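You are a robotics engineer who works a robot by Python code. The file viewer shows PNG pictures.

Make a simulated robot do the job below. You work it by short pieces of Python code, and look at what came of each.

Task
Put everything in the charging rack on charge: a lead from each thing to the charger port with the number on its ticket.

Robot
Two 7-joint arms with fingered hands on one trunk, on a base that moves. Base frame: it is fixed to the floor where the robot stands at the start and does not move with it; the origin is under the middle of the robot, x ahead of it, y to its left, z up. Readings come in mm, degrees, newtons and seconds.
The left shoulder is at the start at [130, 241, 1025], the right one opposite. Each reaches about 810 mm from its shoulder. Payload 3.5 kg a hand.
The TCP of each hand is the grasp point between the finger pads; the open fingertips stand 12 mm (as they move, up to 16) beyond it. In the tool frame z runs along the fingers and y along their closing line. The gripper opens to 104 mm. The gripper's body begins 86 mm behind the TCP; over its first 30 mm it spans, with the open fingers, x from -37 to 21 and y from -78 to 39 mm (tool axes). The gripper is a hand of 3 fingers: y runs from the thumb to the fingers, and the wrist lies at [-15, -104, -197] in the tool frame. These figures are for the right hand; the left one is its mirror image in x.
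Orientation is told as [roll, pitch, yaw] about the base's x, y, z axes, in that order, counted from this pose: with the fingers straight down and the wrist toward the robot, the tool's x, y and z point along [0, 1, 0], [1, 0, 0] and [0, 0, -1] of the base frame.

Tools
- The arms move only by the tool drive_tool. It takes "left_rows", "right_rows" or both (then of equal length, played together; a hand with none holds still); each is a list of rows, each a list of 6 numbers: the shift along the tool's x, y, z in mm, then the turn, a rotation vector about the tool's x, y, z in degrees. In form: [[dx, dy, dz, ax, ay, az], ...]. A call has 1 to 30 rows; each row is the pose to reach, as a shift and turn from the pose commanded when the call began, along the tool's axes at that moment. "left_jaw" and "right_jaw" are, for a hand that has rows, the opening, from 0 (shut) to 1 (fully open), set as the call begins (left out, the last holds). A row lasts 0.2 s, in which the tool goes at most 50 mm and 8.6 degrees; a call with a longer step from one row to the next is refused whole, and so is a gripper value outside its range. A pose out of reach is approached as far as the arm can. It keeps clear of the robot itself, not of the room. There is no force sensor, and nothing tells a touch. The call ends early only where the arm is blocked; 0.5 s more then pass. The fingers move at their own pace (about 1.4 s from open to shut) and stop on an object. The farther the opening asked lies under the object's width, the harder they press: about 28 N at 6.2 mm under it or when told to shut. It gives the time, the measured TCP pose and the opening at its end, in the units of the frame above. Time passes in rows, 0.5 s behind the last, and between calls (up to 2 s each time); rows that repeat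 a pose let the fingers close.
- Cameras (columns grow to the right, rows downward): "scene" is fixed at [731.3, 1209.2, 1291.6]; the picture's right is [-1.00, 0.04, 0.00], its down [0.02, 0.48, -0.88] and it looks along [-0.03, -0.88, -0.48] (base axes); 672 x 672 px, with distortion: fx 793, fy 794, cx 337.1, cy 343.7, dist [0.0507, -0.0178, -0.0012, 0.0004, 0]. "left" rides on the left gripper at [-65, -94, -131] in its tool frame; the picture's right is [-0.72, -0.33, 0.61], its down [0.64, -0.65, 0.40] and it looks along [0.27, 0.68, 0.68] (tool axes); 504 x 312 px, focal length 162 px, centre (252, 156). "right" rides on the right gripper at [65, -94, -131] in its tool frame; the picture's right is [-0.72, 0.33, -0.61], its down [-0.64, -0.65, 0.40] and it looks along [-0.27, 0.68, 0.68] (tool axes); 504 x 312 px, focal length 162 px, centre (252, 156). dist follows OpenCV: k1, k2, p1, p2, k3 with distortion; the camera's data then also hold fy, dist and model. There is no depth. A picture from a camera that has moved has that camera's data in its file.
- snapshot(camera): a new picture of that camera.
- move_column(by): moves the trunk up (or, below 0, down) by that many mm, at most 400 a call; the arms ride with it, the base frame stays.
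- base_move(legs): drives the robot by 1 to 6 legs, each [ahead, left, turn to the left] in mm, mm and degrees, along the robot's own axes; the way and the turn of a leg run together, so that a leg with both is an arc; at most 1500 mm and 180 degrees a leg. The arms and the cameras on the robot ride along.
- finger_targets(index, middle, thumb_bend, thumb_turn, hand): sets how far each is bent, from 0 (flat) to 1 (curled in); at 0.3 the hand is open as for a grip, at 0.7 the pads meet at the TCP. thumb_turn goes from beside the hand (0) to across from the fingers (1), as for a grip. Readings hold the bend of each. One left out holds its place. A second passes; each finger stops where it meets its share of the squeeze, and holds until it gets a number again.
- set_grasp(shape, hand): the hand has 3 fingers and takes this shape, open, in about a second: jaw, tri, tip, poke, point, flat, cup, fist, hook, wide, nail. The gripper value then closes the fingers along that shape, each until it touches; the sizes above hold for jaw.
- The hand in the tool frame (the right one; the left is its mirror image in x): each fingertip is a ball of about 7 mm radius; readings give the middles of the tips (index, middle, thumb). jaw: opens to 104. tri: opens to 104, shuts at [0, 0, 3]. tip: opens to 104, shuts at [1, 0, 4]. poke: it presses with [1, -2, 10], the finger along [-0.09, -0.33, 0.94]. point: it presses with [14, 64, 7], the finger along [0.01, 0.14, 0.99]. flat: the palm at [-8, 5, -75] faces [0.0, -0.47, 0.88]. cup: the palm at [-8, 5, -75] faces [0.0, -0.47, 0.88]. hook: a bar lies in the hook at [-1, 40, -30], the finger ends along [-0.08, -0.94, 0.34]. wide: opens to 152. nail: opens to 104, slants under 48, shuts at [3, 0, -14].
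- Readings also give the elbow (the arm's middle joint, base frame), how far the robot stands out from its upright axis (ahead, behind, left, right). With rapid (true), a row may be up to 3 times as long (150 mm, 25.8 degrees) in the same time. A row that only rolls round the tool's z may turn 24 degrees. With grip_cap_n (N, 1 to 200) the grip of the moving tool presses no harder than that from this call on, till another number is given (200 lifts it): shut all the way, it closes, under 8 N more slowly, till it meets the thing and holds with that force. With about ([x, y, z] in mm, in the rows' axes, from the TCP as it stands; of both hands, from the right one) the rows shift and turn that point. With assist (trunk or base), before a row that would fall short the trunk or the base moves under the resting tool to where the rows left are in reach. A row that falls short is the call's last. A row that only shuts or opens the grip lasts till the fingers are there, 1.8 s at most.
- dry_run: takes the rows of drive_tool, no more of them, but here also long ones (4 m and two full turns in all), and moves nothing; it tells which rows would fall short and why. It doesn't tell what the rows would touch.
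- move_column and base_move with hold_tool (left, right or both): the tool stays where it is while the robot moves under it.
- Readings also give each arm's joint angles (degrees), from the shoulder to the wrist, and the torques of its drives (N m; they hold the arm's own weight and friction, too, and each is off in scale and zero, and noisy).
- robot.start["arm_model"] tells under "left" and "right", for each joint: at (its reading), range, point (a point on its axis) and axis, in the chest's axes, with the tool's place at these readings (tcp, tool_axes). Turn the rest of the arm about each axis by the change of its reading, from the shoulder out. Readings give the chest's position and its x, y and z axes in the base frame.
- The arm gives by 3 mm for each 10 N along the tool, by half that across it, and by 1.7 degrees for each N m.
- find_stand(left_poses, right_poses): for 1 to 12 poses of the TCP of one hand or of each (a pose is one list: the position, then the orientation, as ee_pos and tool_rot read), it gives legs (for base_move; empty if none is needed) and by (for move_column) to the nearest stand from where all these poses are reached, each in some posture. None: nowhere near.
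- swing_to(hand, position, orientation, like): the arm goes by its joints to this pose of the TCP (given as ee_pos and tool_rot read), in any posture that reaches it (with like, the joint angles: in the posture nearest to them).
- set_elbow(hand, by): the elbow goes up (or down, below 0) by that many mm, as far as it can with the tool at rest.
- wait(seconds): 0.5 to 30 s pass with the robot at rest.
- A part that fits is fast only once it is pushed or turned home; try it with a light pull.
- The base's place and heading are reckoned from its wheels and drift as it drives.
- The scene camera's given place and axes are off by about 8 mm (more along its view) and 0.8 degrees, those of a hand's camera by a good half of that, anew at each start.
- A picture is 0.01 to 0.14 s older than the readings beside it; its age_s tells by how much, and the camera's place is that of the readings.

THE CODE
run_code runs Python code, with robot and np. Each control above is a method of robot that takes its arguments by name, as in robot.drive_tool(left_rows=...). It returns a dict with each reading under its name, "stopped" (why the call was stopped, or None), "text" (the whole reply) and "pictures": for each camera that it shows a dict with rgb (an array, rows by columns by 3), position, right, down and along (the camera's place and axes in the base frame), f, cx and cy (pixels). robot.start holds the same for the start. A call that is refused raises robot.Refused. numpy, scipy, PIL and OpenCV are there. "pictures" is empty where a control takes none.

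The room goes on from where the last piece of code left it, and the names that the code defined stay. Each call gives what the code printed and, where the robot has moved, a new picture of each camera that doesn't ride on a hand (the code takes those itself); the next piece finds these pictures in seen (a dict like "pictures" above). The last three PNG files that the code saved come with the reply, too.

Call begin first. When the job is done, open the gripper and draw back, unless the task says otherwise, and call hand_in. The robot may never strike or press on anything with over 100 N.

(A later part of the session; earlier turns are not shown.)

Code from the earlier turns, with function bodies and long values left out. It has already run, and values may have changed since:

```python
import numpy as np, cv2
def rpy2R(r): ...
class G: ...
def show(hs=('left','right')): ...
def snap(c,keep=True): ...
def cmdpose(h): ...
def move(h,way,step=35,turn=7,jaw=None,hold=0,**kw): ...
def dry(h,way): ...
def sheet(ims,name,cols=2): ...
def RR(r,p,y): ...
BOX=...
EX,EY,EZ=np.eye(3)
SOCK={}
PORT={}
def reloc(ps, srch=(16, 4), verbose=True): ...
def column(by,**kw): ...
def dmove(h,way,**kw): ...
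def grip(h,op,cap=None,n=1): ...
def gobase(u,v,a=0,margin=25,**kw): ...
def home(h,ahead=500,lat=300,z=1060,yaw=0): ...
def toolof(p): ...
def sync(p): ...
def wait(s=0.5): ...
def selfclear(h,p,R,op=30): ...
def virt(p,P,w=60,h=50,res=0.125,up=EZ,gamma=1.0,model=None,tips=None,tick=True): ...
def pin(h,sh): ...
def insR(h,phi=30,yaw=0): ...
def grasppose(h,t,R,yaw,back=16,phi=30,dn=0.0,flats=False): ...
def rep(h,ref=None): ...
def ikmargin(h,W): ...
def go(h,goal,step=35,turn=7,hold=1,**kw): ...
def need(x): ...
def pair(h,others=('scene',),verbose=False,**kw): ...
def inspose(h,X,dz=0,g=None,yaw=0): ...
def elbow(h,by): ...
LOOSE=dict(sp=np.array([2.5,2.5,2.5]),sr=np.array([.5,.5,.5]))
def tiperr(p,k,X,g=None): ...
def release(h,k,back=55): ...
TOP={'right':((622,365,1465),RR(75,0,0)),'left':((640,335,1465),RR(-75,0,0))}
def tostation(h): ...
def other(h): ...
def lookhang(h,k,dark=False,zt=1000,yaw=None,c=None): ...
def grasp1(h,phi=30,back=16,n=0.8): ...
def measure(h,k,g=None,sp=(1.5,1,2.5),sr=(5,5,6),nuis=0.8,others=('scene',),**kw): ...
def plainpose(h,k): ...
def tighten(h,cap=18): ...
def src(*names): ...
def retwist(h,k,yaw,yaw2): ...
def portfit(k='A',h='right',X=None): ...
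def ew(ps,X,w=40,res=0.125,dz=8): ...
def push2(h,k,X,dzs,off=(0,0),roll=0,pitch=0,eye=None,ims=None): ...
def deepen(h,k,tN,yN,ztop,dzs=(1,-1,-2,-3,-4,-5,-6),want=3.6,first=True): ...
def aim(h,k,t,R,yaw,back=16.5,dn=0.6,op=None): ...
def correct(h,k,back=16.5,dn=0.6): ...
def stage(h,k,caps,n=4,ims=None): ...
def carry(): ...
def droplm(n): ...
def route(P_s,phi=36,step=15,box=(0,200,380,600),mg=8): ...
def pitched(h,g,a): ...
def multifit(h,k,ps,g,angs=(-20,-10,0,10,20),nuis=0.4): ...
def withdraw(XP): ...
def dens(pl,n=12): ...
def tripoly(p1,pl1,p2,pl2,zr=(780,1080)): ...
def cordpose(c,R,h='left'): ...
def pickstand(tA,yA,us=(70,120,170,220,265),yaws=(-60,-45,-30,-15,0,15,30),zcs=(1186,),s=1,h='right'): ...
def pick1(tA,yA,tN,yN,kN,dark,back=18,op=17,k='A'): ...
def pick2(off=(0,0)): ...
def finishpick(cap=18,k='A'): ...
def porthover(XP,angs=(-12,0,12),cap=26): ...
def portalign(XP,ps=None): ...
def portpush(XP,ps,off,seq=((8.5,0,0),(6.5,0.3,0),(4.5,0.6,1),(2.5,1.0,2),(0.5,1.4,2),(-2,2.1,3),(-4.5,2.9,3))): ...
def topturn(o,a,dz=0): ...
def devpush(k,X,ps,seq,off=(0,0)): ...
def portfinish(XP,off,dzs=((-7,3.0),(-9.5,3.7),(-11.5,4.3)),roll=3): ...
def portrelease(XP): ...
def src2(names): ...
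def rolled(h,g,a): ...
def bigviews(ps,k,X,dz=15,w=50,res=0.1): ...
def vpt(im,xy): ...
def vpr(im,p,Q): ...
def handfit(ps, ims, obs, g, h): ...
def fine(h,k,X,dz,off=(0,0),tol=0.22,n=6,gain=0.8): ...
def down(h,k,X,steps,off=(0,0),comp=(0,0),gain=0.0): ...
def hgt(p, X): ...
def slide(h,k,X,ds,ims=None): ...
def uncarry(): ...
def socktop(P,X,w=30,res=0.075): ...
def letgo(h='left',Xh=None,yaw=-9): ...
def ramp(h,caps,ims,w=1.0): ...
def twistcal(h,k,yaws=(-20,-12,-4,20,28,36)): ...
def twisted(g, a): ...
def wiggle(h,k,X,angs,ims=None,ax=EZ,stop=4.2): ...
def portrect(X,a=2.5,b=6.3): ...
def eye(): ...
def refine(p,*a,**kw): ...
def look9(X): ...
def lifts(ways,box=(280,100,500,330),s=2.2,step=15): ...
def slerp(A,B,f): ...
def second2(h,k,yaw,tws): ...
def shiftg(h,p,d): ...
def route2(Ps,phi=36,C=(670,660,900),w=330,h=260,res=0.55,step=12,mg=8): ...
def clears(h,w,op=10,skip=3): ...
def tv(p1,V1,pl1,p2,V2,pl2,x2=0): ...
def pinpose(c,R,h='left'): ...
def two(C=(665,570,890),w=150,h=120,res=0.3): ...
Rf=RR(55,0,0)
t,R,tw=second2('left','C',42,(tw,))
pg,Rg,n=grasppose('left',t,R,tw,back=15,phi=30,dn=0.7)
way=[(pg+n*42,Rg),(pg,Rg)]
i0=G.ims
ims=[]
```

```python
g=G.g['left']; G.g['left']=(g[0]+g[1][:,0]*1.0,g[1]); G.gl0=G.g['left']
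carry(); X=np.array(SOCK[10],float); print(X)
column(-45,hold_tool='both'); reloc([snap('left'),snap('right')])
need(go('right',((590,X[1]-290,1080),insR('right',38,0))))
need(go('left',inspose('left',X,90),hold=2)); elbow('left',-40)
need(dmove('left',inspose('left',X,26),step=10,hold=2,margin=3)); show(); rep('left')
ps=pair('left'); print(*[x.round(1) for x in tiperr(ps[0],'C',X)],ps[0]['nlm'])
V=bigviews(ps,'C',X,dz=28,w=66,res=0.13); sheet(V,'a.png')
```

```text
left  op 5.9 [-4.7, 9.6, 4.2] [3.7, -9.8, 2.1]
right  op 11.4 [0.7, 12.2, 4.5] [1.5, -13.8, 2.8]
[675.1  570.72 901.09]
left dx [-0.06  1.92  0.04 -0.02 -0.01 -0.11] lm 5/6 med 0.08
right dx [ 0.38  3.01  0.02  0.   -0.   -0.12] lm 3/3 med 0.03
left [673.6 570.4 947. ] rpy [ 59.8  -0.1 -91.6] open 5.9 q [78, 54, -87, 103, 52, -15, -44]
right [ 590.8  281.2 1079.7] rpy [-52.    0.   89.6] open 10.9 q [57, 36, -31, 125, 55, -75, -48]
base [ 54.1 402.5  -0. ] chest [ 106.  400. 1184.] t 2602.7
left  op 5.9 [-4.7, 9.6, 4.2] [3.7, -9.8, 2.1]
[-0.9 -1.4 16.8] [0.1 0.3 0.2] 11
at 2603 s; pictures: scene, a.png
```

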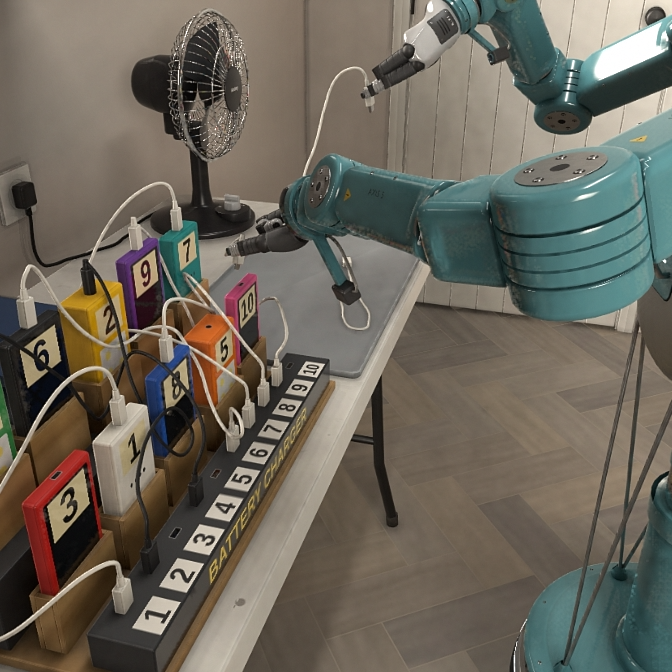

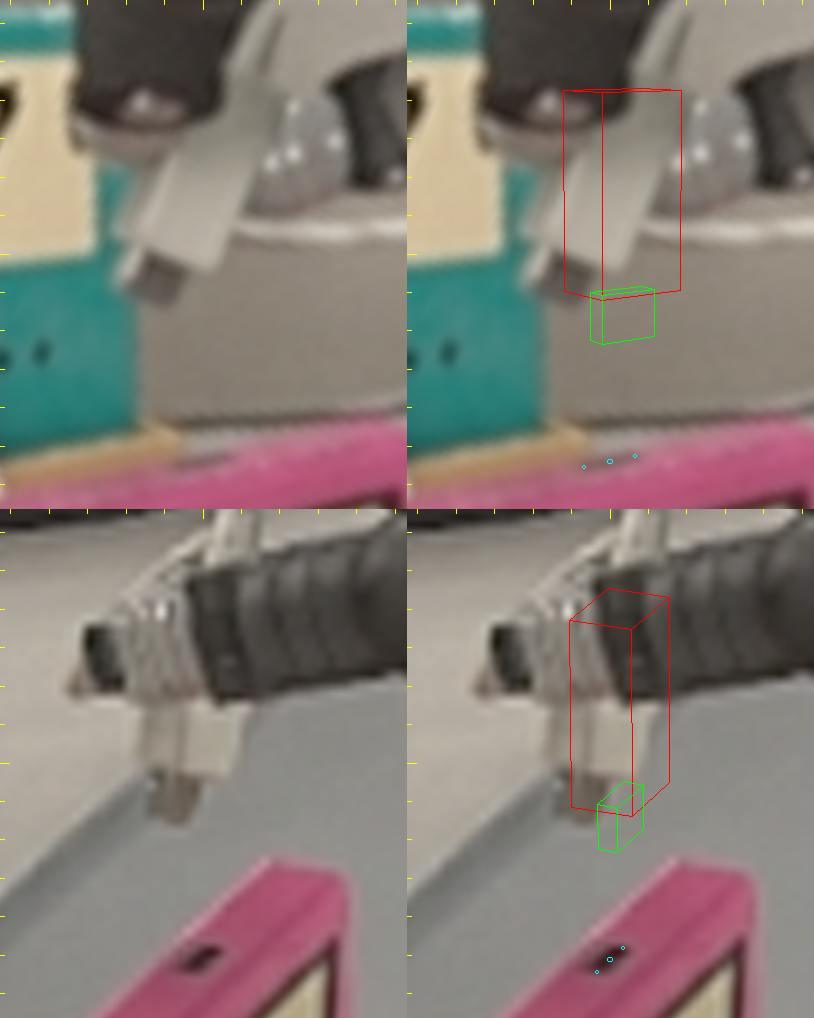

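```python
c,Rc=cmdpose('left'); need(move('left',(c+[-30,0,70],Rc),step=15))
need(go('left',((590,490,1180),insR('left',42,0)),step=25))
need(go('right',((590,210,1170),insR('right',40,0)),step=25))
column(45,hold_tool='both'); uncarry()
Xh=np.array([616,371,990.]); R_=insR('left',30,8); pp=Xh+[0,0,16+10]-R_@pin('left','tip'); need(go('left',(pp,R_),step=15,hold=2))
ims=[]
for cp in (8,5,3,2,1.5):
    grip('left',0,cap=cp,n=3); wait(1.5); P=snap('left'); a,B=toolof(P); T=G.st['left_fingertips']; print(cp,T[0],T[2]); ims.append(virt(P,a+B@pin('left','tip')+[0,0,-6],50,50,0.2,gamma=0.7))
sheet(ims,'a.png')
```

```text
left  op 4.1 [-1.5, 8.9, 4.1] [6.6, -11.0, 1.6]
right  op 9.6 [1.1, 12.7, 4.1] [1.6, -14.0, 2.3]
8 [-1.8, 11.1, 4.0] [5.8, -12.7, 3.8]
5 [-2.5, 9.6, 4.2] [5.7, -13.4, 3.1]
3 [-0.4, 10.5, 3.2] [4.3, -12.8, 2.4]
2 [-1.2, 11.3, 5.3] [3.6, -13.4, 3.7]
1.5 [-1.2, 11.3, 5.3] [2.4, -13.1, 4.1]
at 2640 s; pictures: scene, a.png
```

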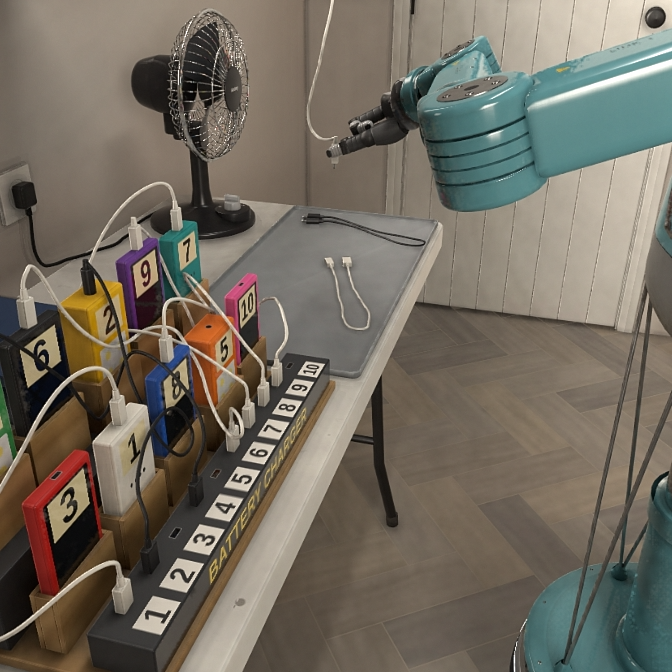

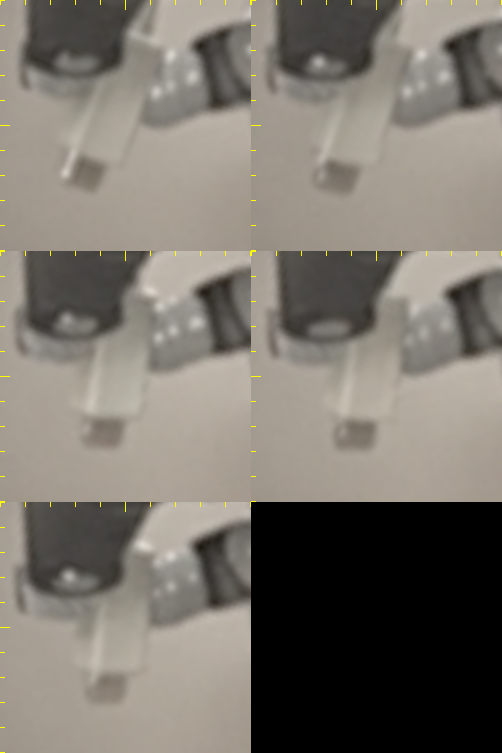

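```python
letgo(Xh=Xh,yaw=8)
t,R,tw=lookhang('left','C',False,yaw=32); t,R,tw=second2('left','C',-5,(tw,tw-10,tw+10))
g=aim('left','C',t,R,tw,back=14.5,dn=0.7); correct('left','C',back=14.5,dn=0.7)
ims=[]; ramp('left',[6,8],ims,w=0.6)
plainpose('left','C'); G.ims=[]; ps=measure('left','C',sp=(1.5,1,2.5),sr=(4,5,5)); rep('left')
sheet(ims+G.ims,'a.png')
```

```text
hang [636.6 301.5 978.3] [0.75]
settled after 2
left no landmarks
hang [ 614.5  376.1 1002.6] [0.77 0.8 ]
[(8.5, -45), (6.8, 5), (6.7, 24), (8.3, 75)]
t [615.7 375.3 988.7] axis [ 0.01  0.01 -1.  ] twist 24.5 sd [0.5 0.3 1.3 1.7 1.  0.9] nuis [-0.3 -0.7]
twist 24
8.7 25
9.3 6
8.9 26
t [614.1 373.6 988.2] axis [ 0.01  0.   -1.  ] twist 25
fit C dx [ 1.1  0.1  0.2  0.4 -0.2  0.1  0.  -0.2] sd [0.58 0.79 1.07 3.66 2.77 2.43] [0.099, 0.148]
left pinch(back,w,n) [15.6 -0.   0.5] rot(tw,pitch,yaw) [ 0.4 -0.2  0.1] tip [-20.3  -0.6  16.2]
shift [-0.2 -0.1 -1.1]
left  op 4.8 [-1.2, 9.3, 4.9] [-0.1, -14.3, 3.0]
fit C dx [ 0.2 -0.  -0.4 -0.3 -0.2 -0.7] sd [0.8  0.66 1.6  5.81 3.85 5.42] [0.115]
left pinch(back,w,n) [14.7 -0.1  1.2] rot(tw,pitch,yaw) [-0.3 -0.2 -0.7] tip [-19.2  -2.3  16.4]
6 op 2.8 [-1.2, 9.3, 4.9] [-0.1, -14.1, 4.3] [0.65, 1.0, 0.67, 1.0]
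8 op 4.7 [-0.9, 9.9, 4.8] [-1.6, -13.8, 3.3] [0.66, 1.0, 0.66, 1.0]
fit C dx [ 0.5 -0.3  0.4  0.1  0.1  0.4 -0.1 -0.1] sd [0.67 0.79 1.   3.89 3.21 4.15] [0.031, 0.14]
left pinch(back,w,n) [15.2  0.8  0.8] rot(tw,pitch,yaw) [-0.1 -0.  -0.3] tip [-19.8  -2.6  16.3]
left  op 4.9 [-0.9, 9.9, 4.8] [-1.6, -13.8, 3.3]
at 2666 s; pictures: scene, a.png
```

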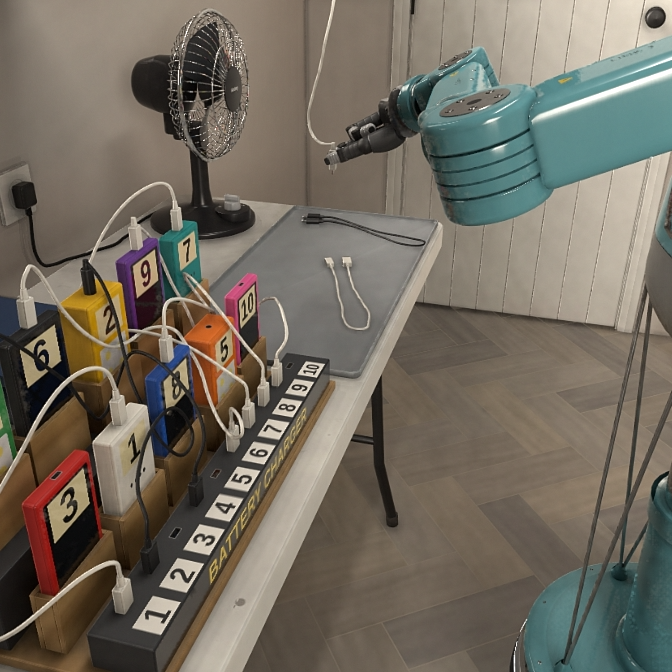

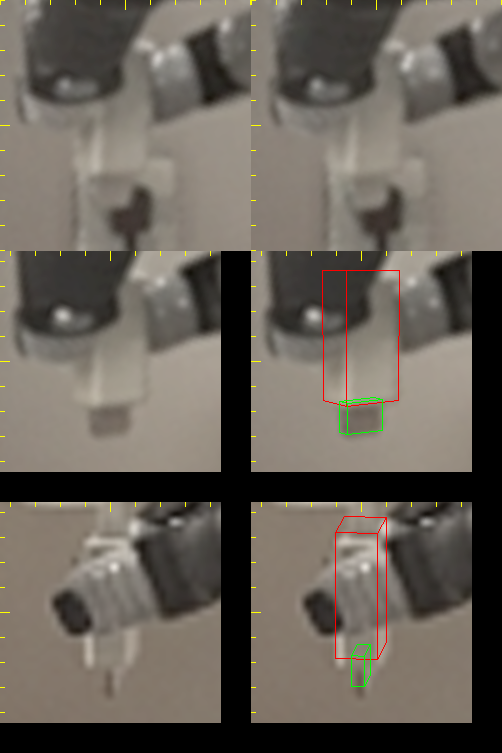

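```python
G.gl0=G.g['left']; carry()
column(-45,hold_tool='both'); reloc([snap('left'),snap('right')])
need(go('right',((590,X[1]-290,1080),insR('right',38,0))))
need(go('left',inspose('left',X,90),hold=2))
if G.st['left_joint angles'][5]>-25: elbow('left',-30)
need(dmove('left',inspose('left',X,26),step=10,hold=2,margin=3)); show(); rep('left')
ps=pair('left'); print(*[x.round(1) for x in tiperr(ps[0],'C',X)],ps[0]['nlm'])
V=bigviews(ps,'C',X,dz=28,w=66,res=0.13); sheet(V,'a.png')
```

```text
left  op 4.9 [-0.9, 9.9, 4.8] [-1.6, -13.8, 3.3]
right  op 9.2 [1.8, 12.2, 4.6] [1.1, -13.9, 3.1]
left dx [-0.15 -0.04 -0.14 -0.03  0.   -0.02] lm 5/6 med 0.08
right dx [-0.37 -1.57 -0.09 -0.02  0.   -0.25] lm 4/4 med 0.03
left [669.  567.5 944.9] rpy [ 59.9  -0.4 -90. ] open 4.9 q [68, 53, -73, 105, 49, -22, -47]
right [ 590.5  280.4 1080.4] rpy [-51.8   0.   89.9] open 9.2 q [58, 36, -31, 125, 56, -75, -48]
base [ 53.9 402.6  -0.1] chest [ 108.  400. 1182.] t 2692.1
left  op 4.9 [-0.9, 9.9, 4.8] [-1.6, -13.8, 3.3]
[-3.2 -0.8 17.1] [-0.1  0.4  0.4] 12
at 2692 s; pictures: scene, a.png
```

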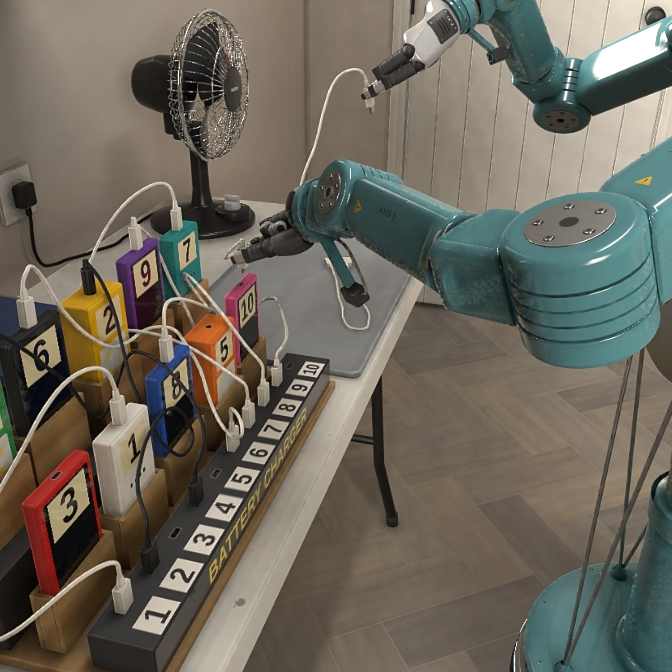

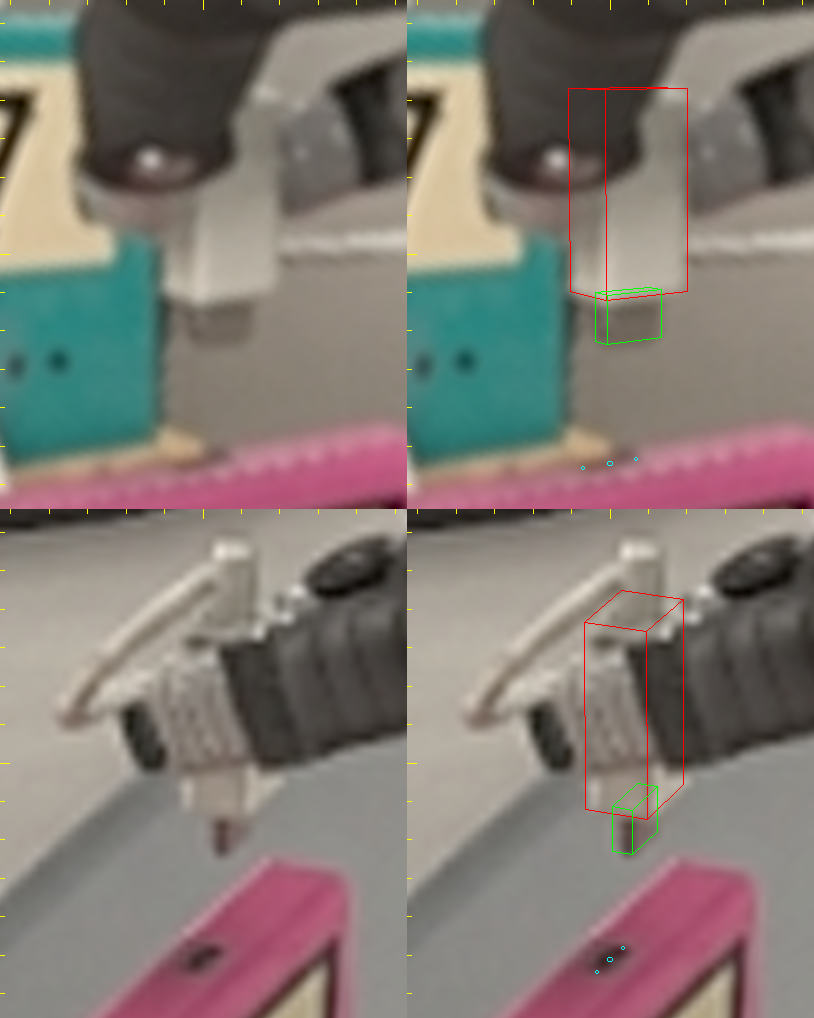

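```python
g=handfit(ps,[V[0],V[2]],[(0,0,220,294,2,3),(0,-24,220,110,4,30),(0,6.3,219,341,2,3),(1,0,232,803-509,2,6),(1,-26,234,620-509,3,10)],G.g['left'],'left'); G.g['left']=twisted(g,-2)
sync(ps[0]); need(move('left',inspose('left',X,17),step=5,turn=3,hold=2))
p=fine('left','C',X,11.5,gain=0.7,tol=0.3,n=5)
ps=pair('left'); print(*[x.round(1) for x in tiperr(ps[0],'C',X)]); rep('left')
V=bigviews(ps,'C',X,dz=13,w=44,res=0.088); sheet(V,'a.png')
```

```text
[ 0.1 -1.   0.9  1.3  0.5] [-0.2 -0.1 -0.  -0.2  0.2  0.3 -0.1 -0.3  0.1 -0.4  0.  -0.3  0.3  0.1  0. ]
left pinch(back,w,n) [15.3  1.9 -0.5] rot(tw,pitch,yaw) [-0.1  1.3  0.2] tip [-20.2  -3.5  15.7]
[ 0.86 -0.27  5.39] [-0.18 -0.49  1.71] [0.51 0.47 0.84] [-0.38  0.28  0.9 ] [-0.08 -0.6  -0.64] [-0.3   0.44 -0.76] 
[-0.4  0.6  4.5] [-0.3 -0.   0. ]
left  op 4.9 [-0.9, 9.9, 4.8] [-1.6, -13.8, 3.3]
at 2696 s; pictures: scene, a.png
```

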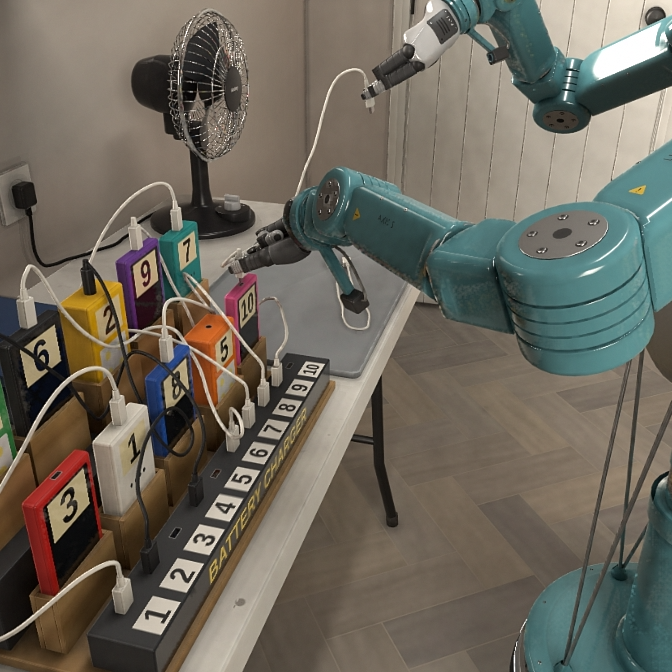

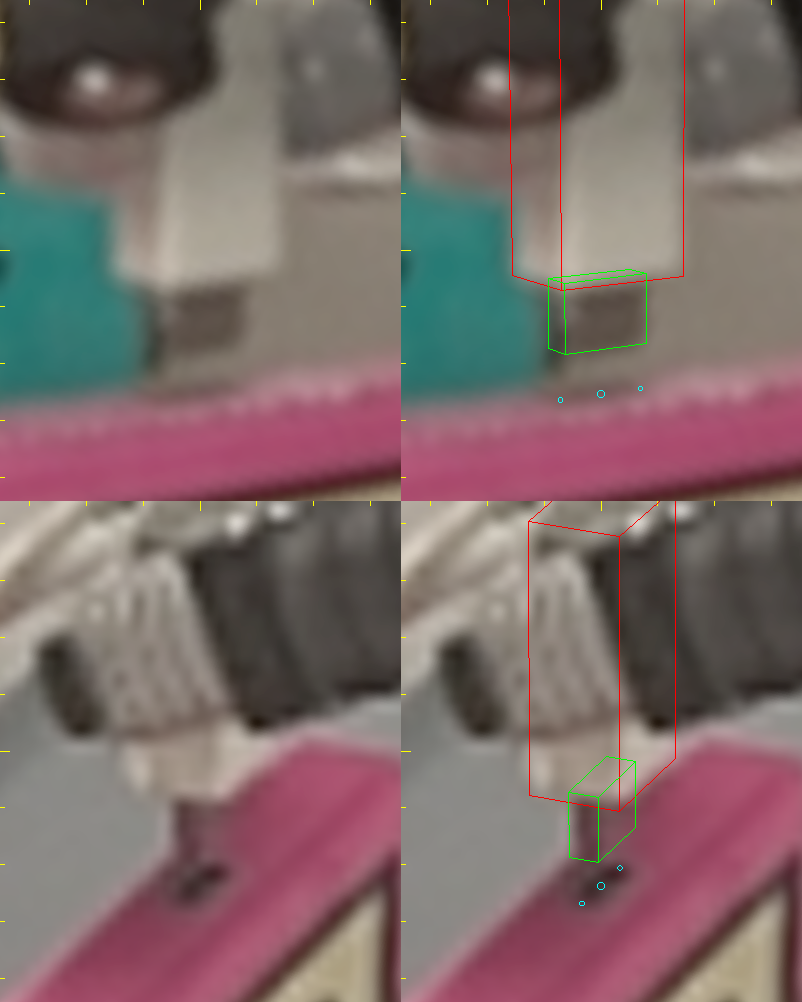

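```python
grip('left',0,cap=10,n=3); rep('left')
p=fine('left','C',X,7.6,gain=0.55,tol=0.3,n=6); G.tq0=np.array(G.st['left_joint torques']); ims=ew([p,snap('scene')],X,dz=10)
p=slide('left','C',X,[(0,0,-1.4),(0,0,-1.4),(0.1,0.1,-1.4),(0.1,0.1,-1.0)],ims)
if hgt(p,X)>3.9: p=wiggle('left','C',X,[4,-4,0],stop=0); ims+=ew([p,snap('scene')],X,dz=10)
sheet(ims,'a.png')
```

```text
left  op 4.9 [-1.8, 8.6, 3.8] [0.5, -14.4, 2.8]
[-0.25  0.47  3.25] [ 0.16 -0.45  2.26] [ 0.17 -0.37  1.21] [ 0.04 -0.5   1.16] [-0.21  0.39  0.15] [-0.11  0.5   0.09] [ 0.16 -0.26 -0.57] 
(0, 0, -1.4) is 6.01 pic 5.6 xy [-0.12 -0.41] F [-1.   0.3  1.4] [-0.1, -14.1, 4.5]
(0, 0, -1.4) is 5.34 pic 4.8 xy [ 0.69 -0.59] F [-0.7 -0.3  2.7] [-0.7, -12.8, 2.4]
(0.1, 0.1, -1.4) is 5.14 pic 4.7 xy [ 0.44 -1.11] F [-0.7 -0.3  3.3] [-0.7, -12.8, 2.4]
(0.1, 0.1, -1.0) is 4.24 pic 4.1 xy [ 0.72 -0.59] F [-0.8 -0.5  4.1] [-0.7, -12.8, 2.4]
4 is 3.97 pic 3.9 xy [ 0.71 -0.24] rot [-0.  -0.4  3.7] F [ 1.4 -1.   3.7] [-0.7, -12.8, 2.4]
-4 is 4.54 pic 3.7 xy [0.04 0.52] rot [-0.1 -0.4 -4. ] F [-1.8 -0.   3.8] [-2.5, -13.3, 2.7]
0 is 4.21 pic 3.3 xy [ 0.28 -0.2 ] rot [ 0.3 -0.3 -0. ] F [ 0.5 -0.1  3. ] [-2.5, -13.3, 2.7]
at 2706 s; pictures: scene, a.png
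```

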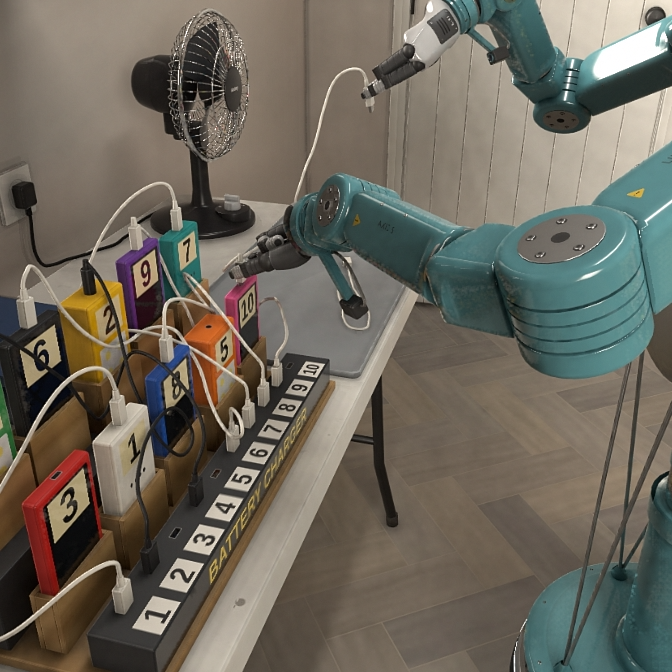

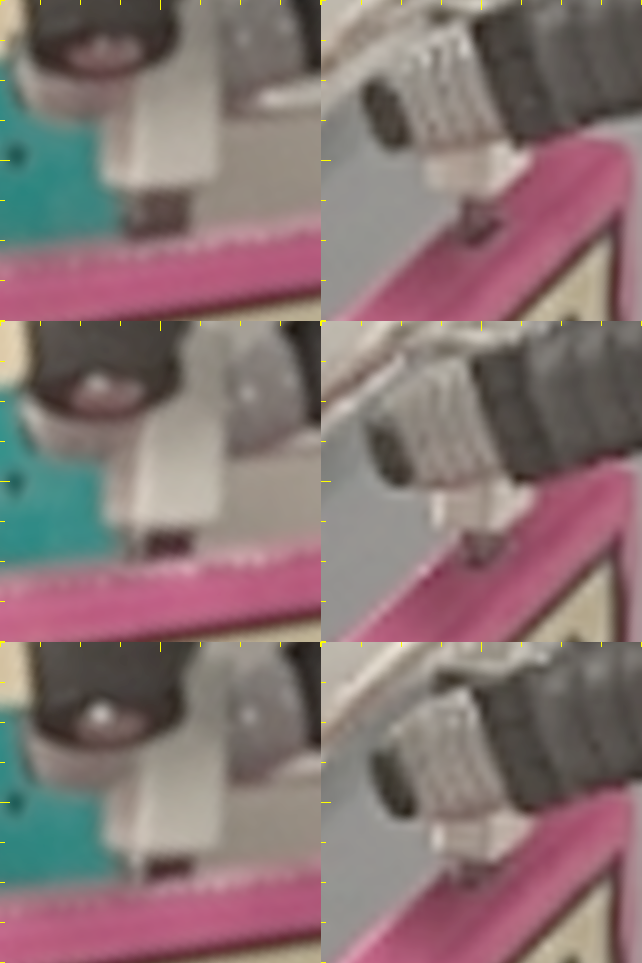

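```python
ims=[]; p=wiggle('left','C',X,[-3],ax=EX,stop=0); p=slide('left','C',X,[(0.2,0.4,-1.2)]); grip('left',0,cap=18,n=3)
p=slide('left','C',X,[(0.1,0.3,-1.5),(0.1,0.3,-1.5)],ims)
if hgt(p,X)>1.6: p=slide('left','C',X,[(0,0.2,-1.5),(0,0.2,-1.5)],ims)
sheet(ims,'a.png')
```

```text
-3 is 4.20 pic 3.5 xy [ 0.73 -0.12] rot [-3.1 -0.3 -0.3] F [ 0.2 -0.5  2.8] [-2.5, -13.3, 2.7]
(0.2, 0.4, -1.2) is 3.92 pic 3.1 xy [1.81 0.39] F [-1.1  0.7  4.6] [-2.5, -13.3, 2.7]
(0.1, 0.3, -1.5) is 2.91 pic 2.9 xy [1.8  1.02] F [0.2 0.3 5.3] [-2.7, -13.6, 3.1]
(0.1, 0.3, -1.5) is 2.32 pic 2.7 xy [2.39 1.55] F [ 0.3 -0.8  5.7] [-1.3, -11.9, 3.3]
(0, 0.2, -1.5) is 2.07 pic 3.1 xy [2.51 1.45] F [-0.4  0.2  7.3] [-1.3, -11.9, 3.3]
(0, 0.2, -1.5) is 1.62 pic 2.9 xy [2.36 1.47] F [ 0.6 -1.1  8.2] [-1.4, -12.1, 3.2]
at 2711 s; pictures: scene, a.png
```

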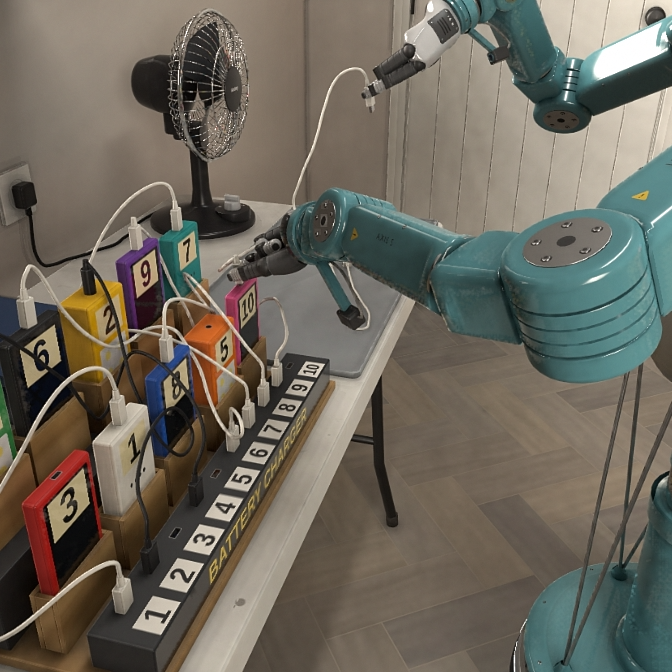

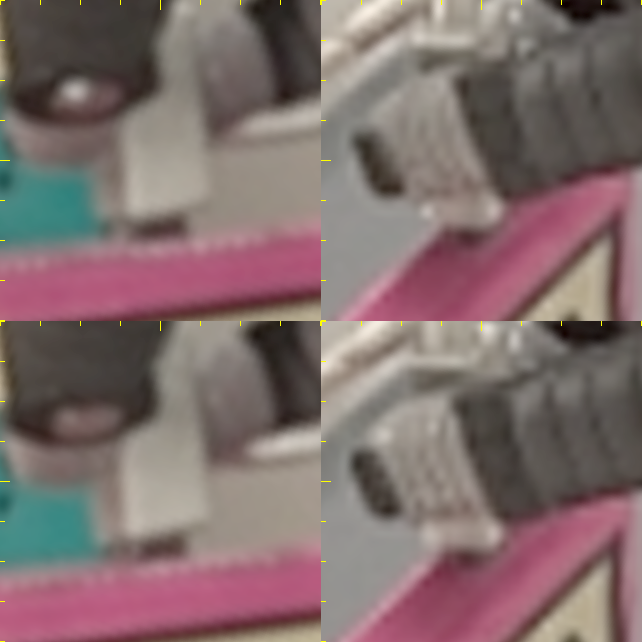

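```python
ims=[]
p=slide('left','C',X,[(-1.3,-1.0,-0.3),(-1.0,-0.8,-0.5)],ims)
if hgt(p,X)>1.6: p=slide('left','C',X,[(-0.3,-0.2,-1.5),(0,0,-1.5)],ims)
sheet(ims,'a.png')
```

```text
(-1.3, -1.0, -0.3) is -1.52 pic 1.1 xy [0.51 0.61] F [-0.9 -0.3  6.8] [-1.4, -12.1, 3.2]
(-1.0, -0.8, -0.5) is -1.52 pic 1.1 xy [0.21 0.25] F [ 2.1 -0.6  4.8] [-1.4, -12.1, 3.2]
at 2713 s; pictures: scene, a.png
```

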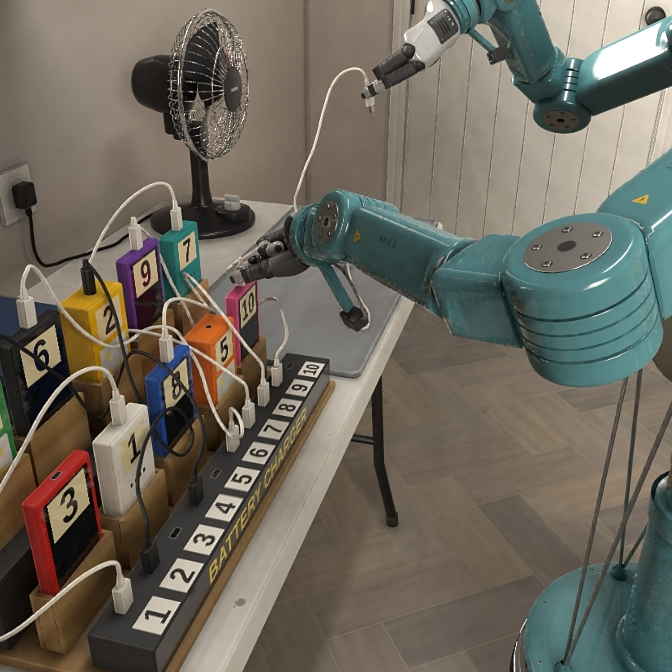

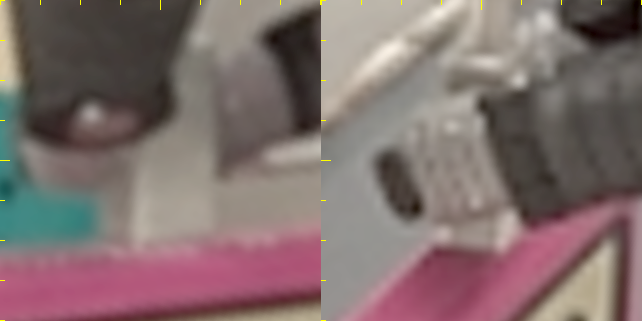

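```python
ims=[]
p=slide('left','C',X,[(0.3,0.5,-2.5),(0.2,0.4,-2.0)],ims)
p=slide('left','C',X,[(-0.2,-0.5,5),(-0.1,-0.4,4),(0,-0.2,3.5)],ims)
p=slide('left','C',X,[(0.1,0.3,-4),(0.3,0.6,-4.5),(-0.3,-0.5,4)])
pb=release('left','C'); S=snap('scene'); ims+=ew([pb,S],X,dz=10)
sheet(ims,'a.png')
```

```text
(0.3, 0.5, -2.5) is -2.41 pic 1.1 xy [ 0.85 -0.09] F [-0.1  0.9  9.1] [0.0, -11.9, 2.8]
(0.2, 0.4, -2.0) is -2.78 pic 1.1 xy [0.88 0.  ] F [ 0.9 -0.3  9.9] [0.0, -11.9, 2.8]
(-0.2, -0.5, 5) is -2.03 pic 1.1 xy [0.69 0.09] F [ 0.7 -0.1  5.7] [0.0, -11.9, 2.8]
(-0.1, -0.4, 4) is -1.10 pic 1.1 xy [0.24 0.35] F [ 1.1 -0.4  1.3] [-1.3, -11.9, 2.5]
(0, -0.2, 3.5) is -0.09 pic 1.1 xy [ 1.13 -0.11] F [ 0.1  0.2 -2.2] [-2.4, -12.3, 2.9]
(0.1, 0.3, -4) is -0.56 pic 1.1 xy [0.45 0.26] F [0.5 0.  1.7] [-1.9, -13.1, 3.0]
(0.3, 0.6, -4.5) is -1.87 pic 1.1 xy [0.71 0.08] F [-0.9 -0.5  7. ] [-0.7, -12.7, 3.1]
(-0.3, -0.5, 4) is -1.15 pic 1.1 xy [ 0.45 -0.06] F [-0.6 -0.1  2.8] [-1.1, -12.8, 3.9]
at 2727 s; pictures: scene, a.png
```

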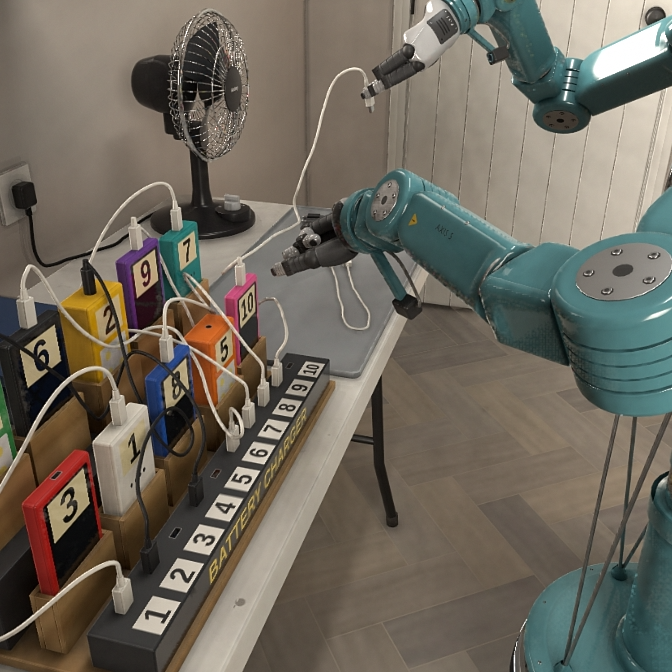

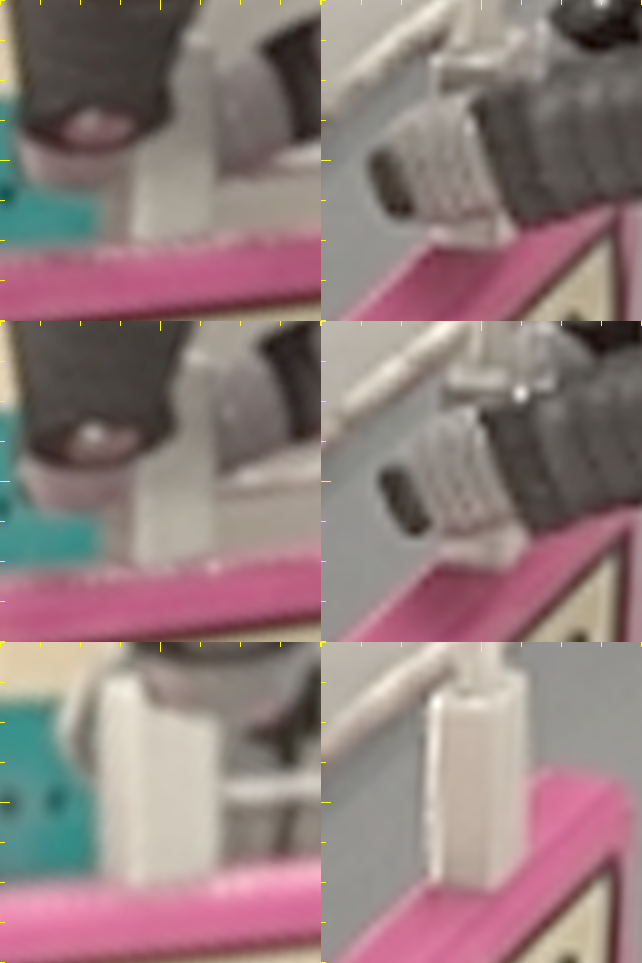

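```python
droplm(10); BOX['plug10']=((660,555,895),(700,585,945))
c,Rc=cmdpose('left'); need(move('left',(c+[-70,30,50],Rc),step=20)); grip('left',8,cap=200,n=2)
need(go('left',home('left',z=1150,ahead=430,lat=340)))
XP=np.array(PORT[10],float); print(XP)
need(gobase(55,490,0,hold_tool='right')); reloc([snap('left'),snap('right')])
need(go('left',((500,700,1000),rpy2R([0,0,0])),margin=25,hold=2))
P=snap('left'); refine(P,**LOOSE); S=snap('scene'); C_=(635,560,850); print(P['position'].round(),P['nlm'])
VL=virt(P,C_,170,160,0.3); VS=virt(S,C_,170,160,0.3); sheet([VS,VL],'a.png'); print(VS.size)
```

```text
[621.5  555.56 788.42]
left dx [-0.69 -1.54 -0.6  -0.03  0.03  0.22] lm 10/10 med 0.07
right dx [ 0.2  -1.51 -0.07 -0.01  0.   -0.19] lm 4/4 med 0.02
[ 398.  636. 1130.] 11
(567, 533)
at 2740 s; pictures: scene, a.png
```

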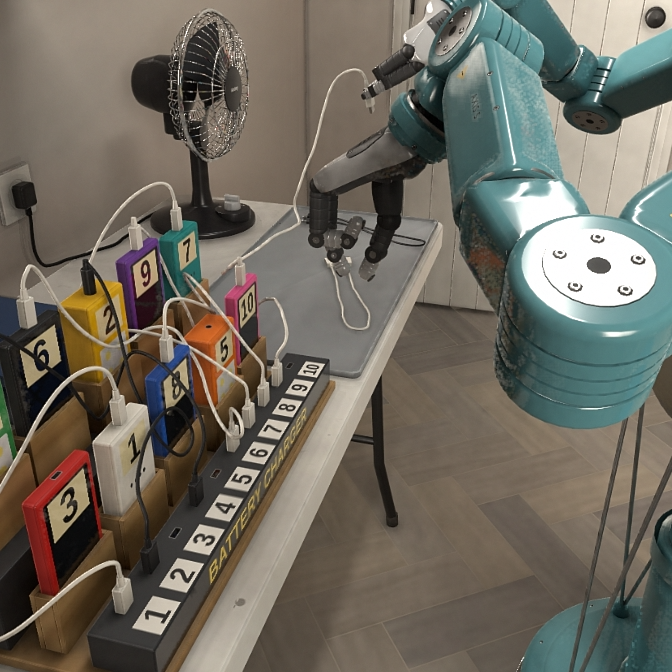

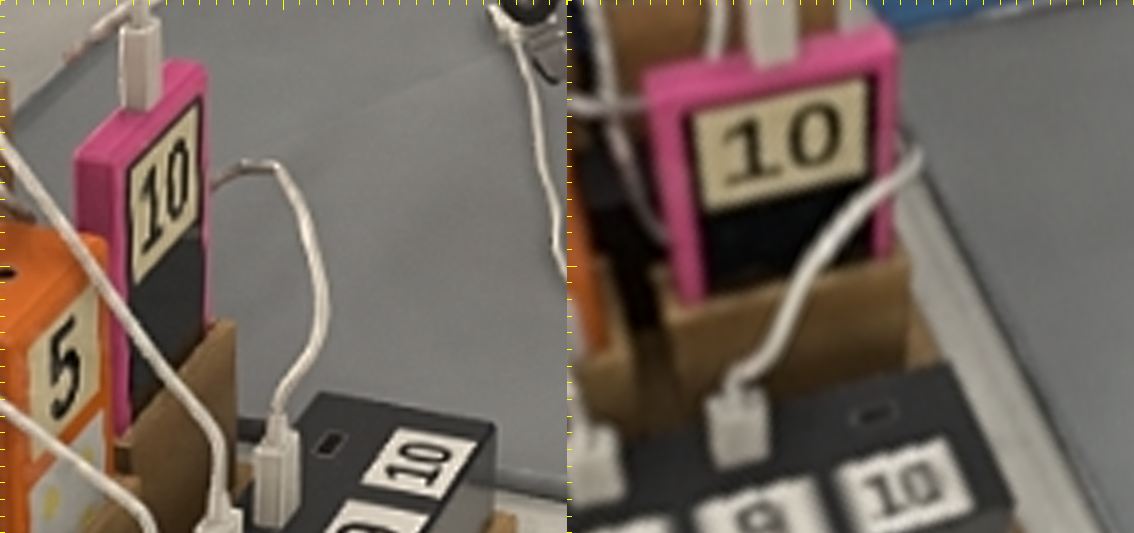

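```python
print(tv(S,VS,[(285,390),(315,345),(320,290),(305,220),(278,170),(245,165)],P,VL,[(740,385),(770,350),(795,290),(830,235),(880,190),(918,160),(905,135)],567).round(1))
need(go('left',((470,760,1020),rpy2R([0,0,0])),margin=25))
route2([(640,340,1000),(640,400,900),(600,470,860)],C=(660,490,870),w=380,h=300,res=0.65,mg=6)
```

```text
[[620.7 596.  829.    0.1]
 [611.9 594.7 845.    0.3]
 [613.2 587.1 859.    0.4]
 [623.4 572.3 873.    0.3]
 [642.2 545.1 874.    0.3]
 [658.2 531.5 867.    0.1]]
right  op 8.5 [1.1, 11.3, 3.8] [0.1, -13.3, 3.0]
at 2751 s; pictures: scene, a.png
```

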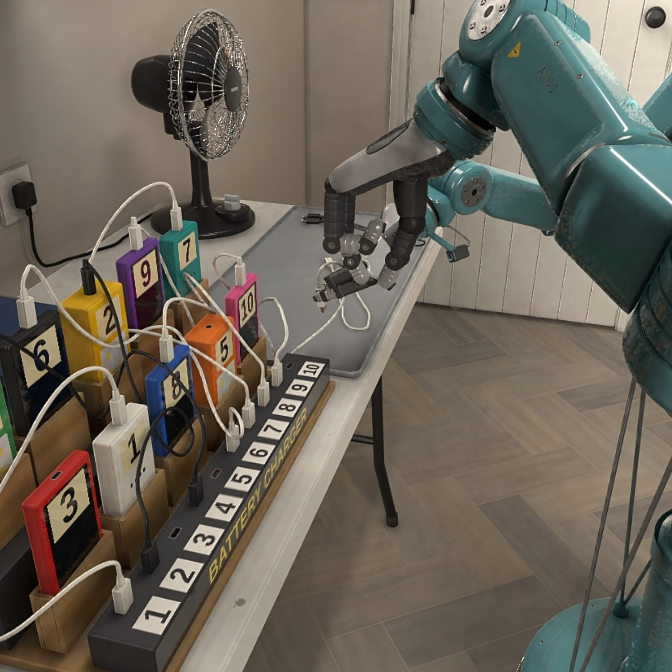

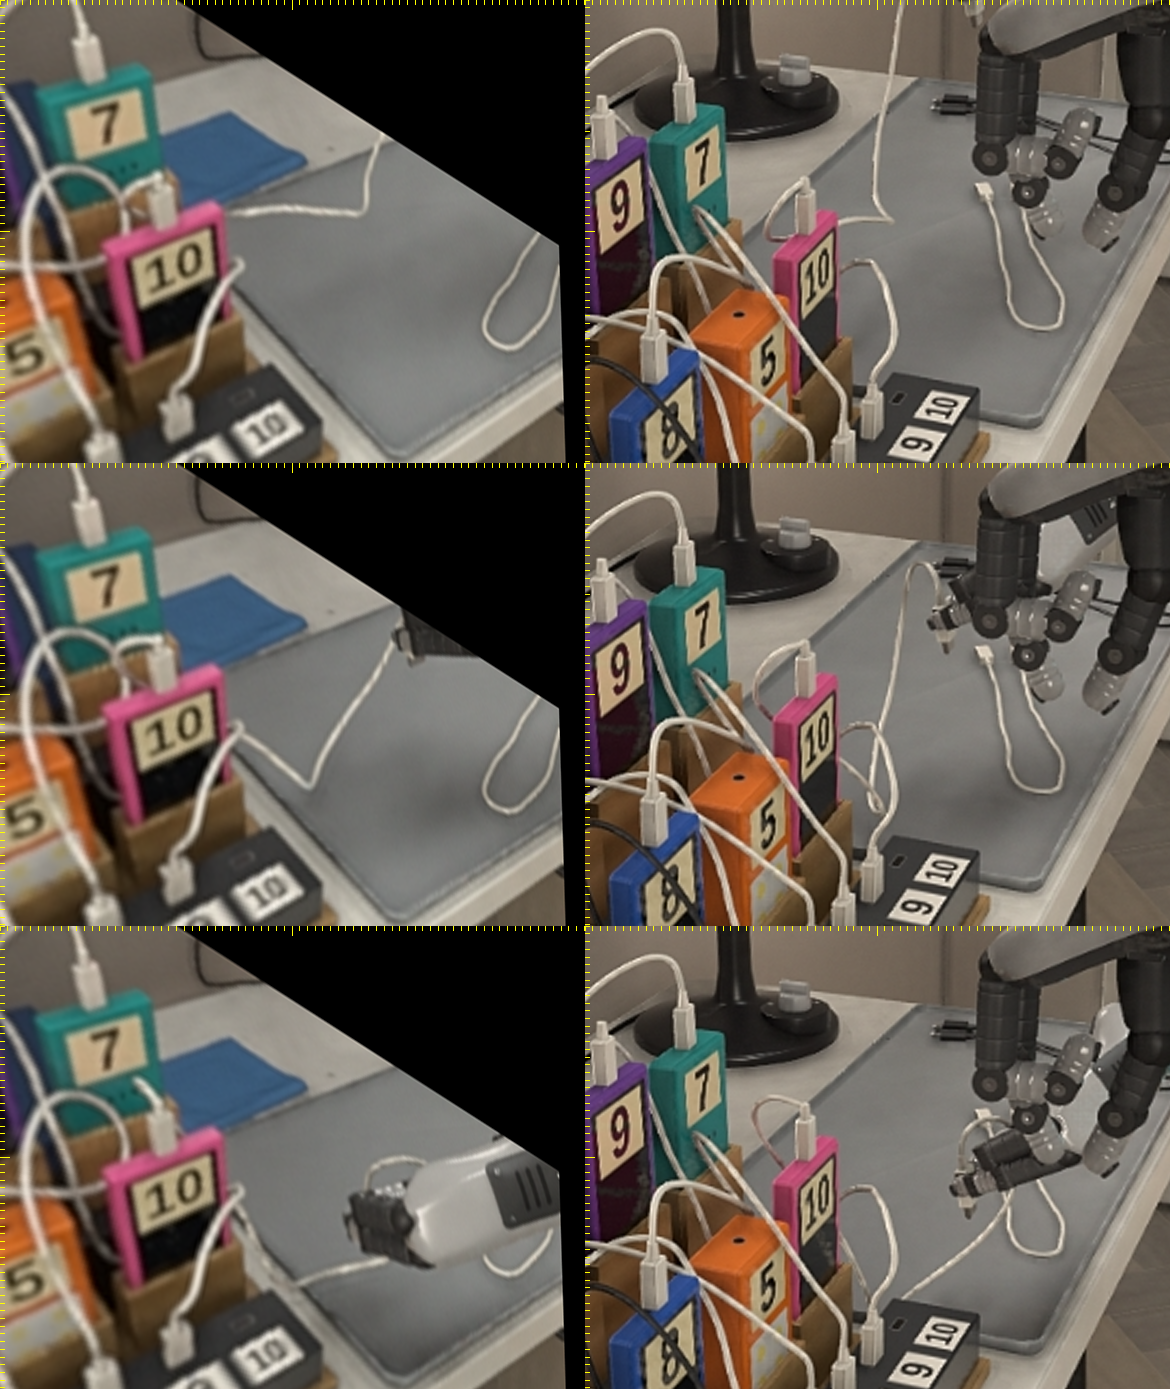

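```python
route2([(600,520,855),(608,550,848)],C=(640,520,850),w=300,h=240,res=0.55,mg=3)
```

```text
right  op 8.6 [1.1, 11.3, 3.8] [0.1, -13.3, 3.0]
at 2754 s; pictures: scene, a.png
```

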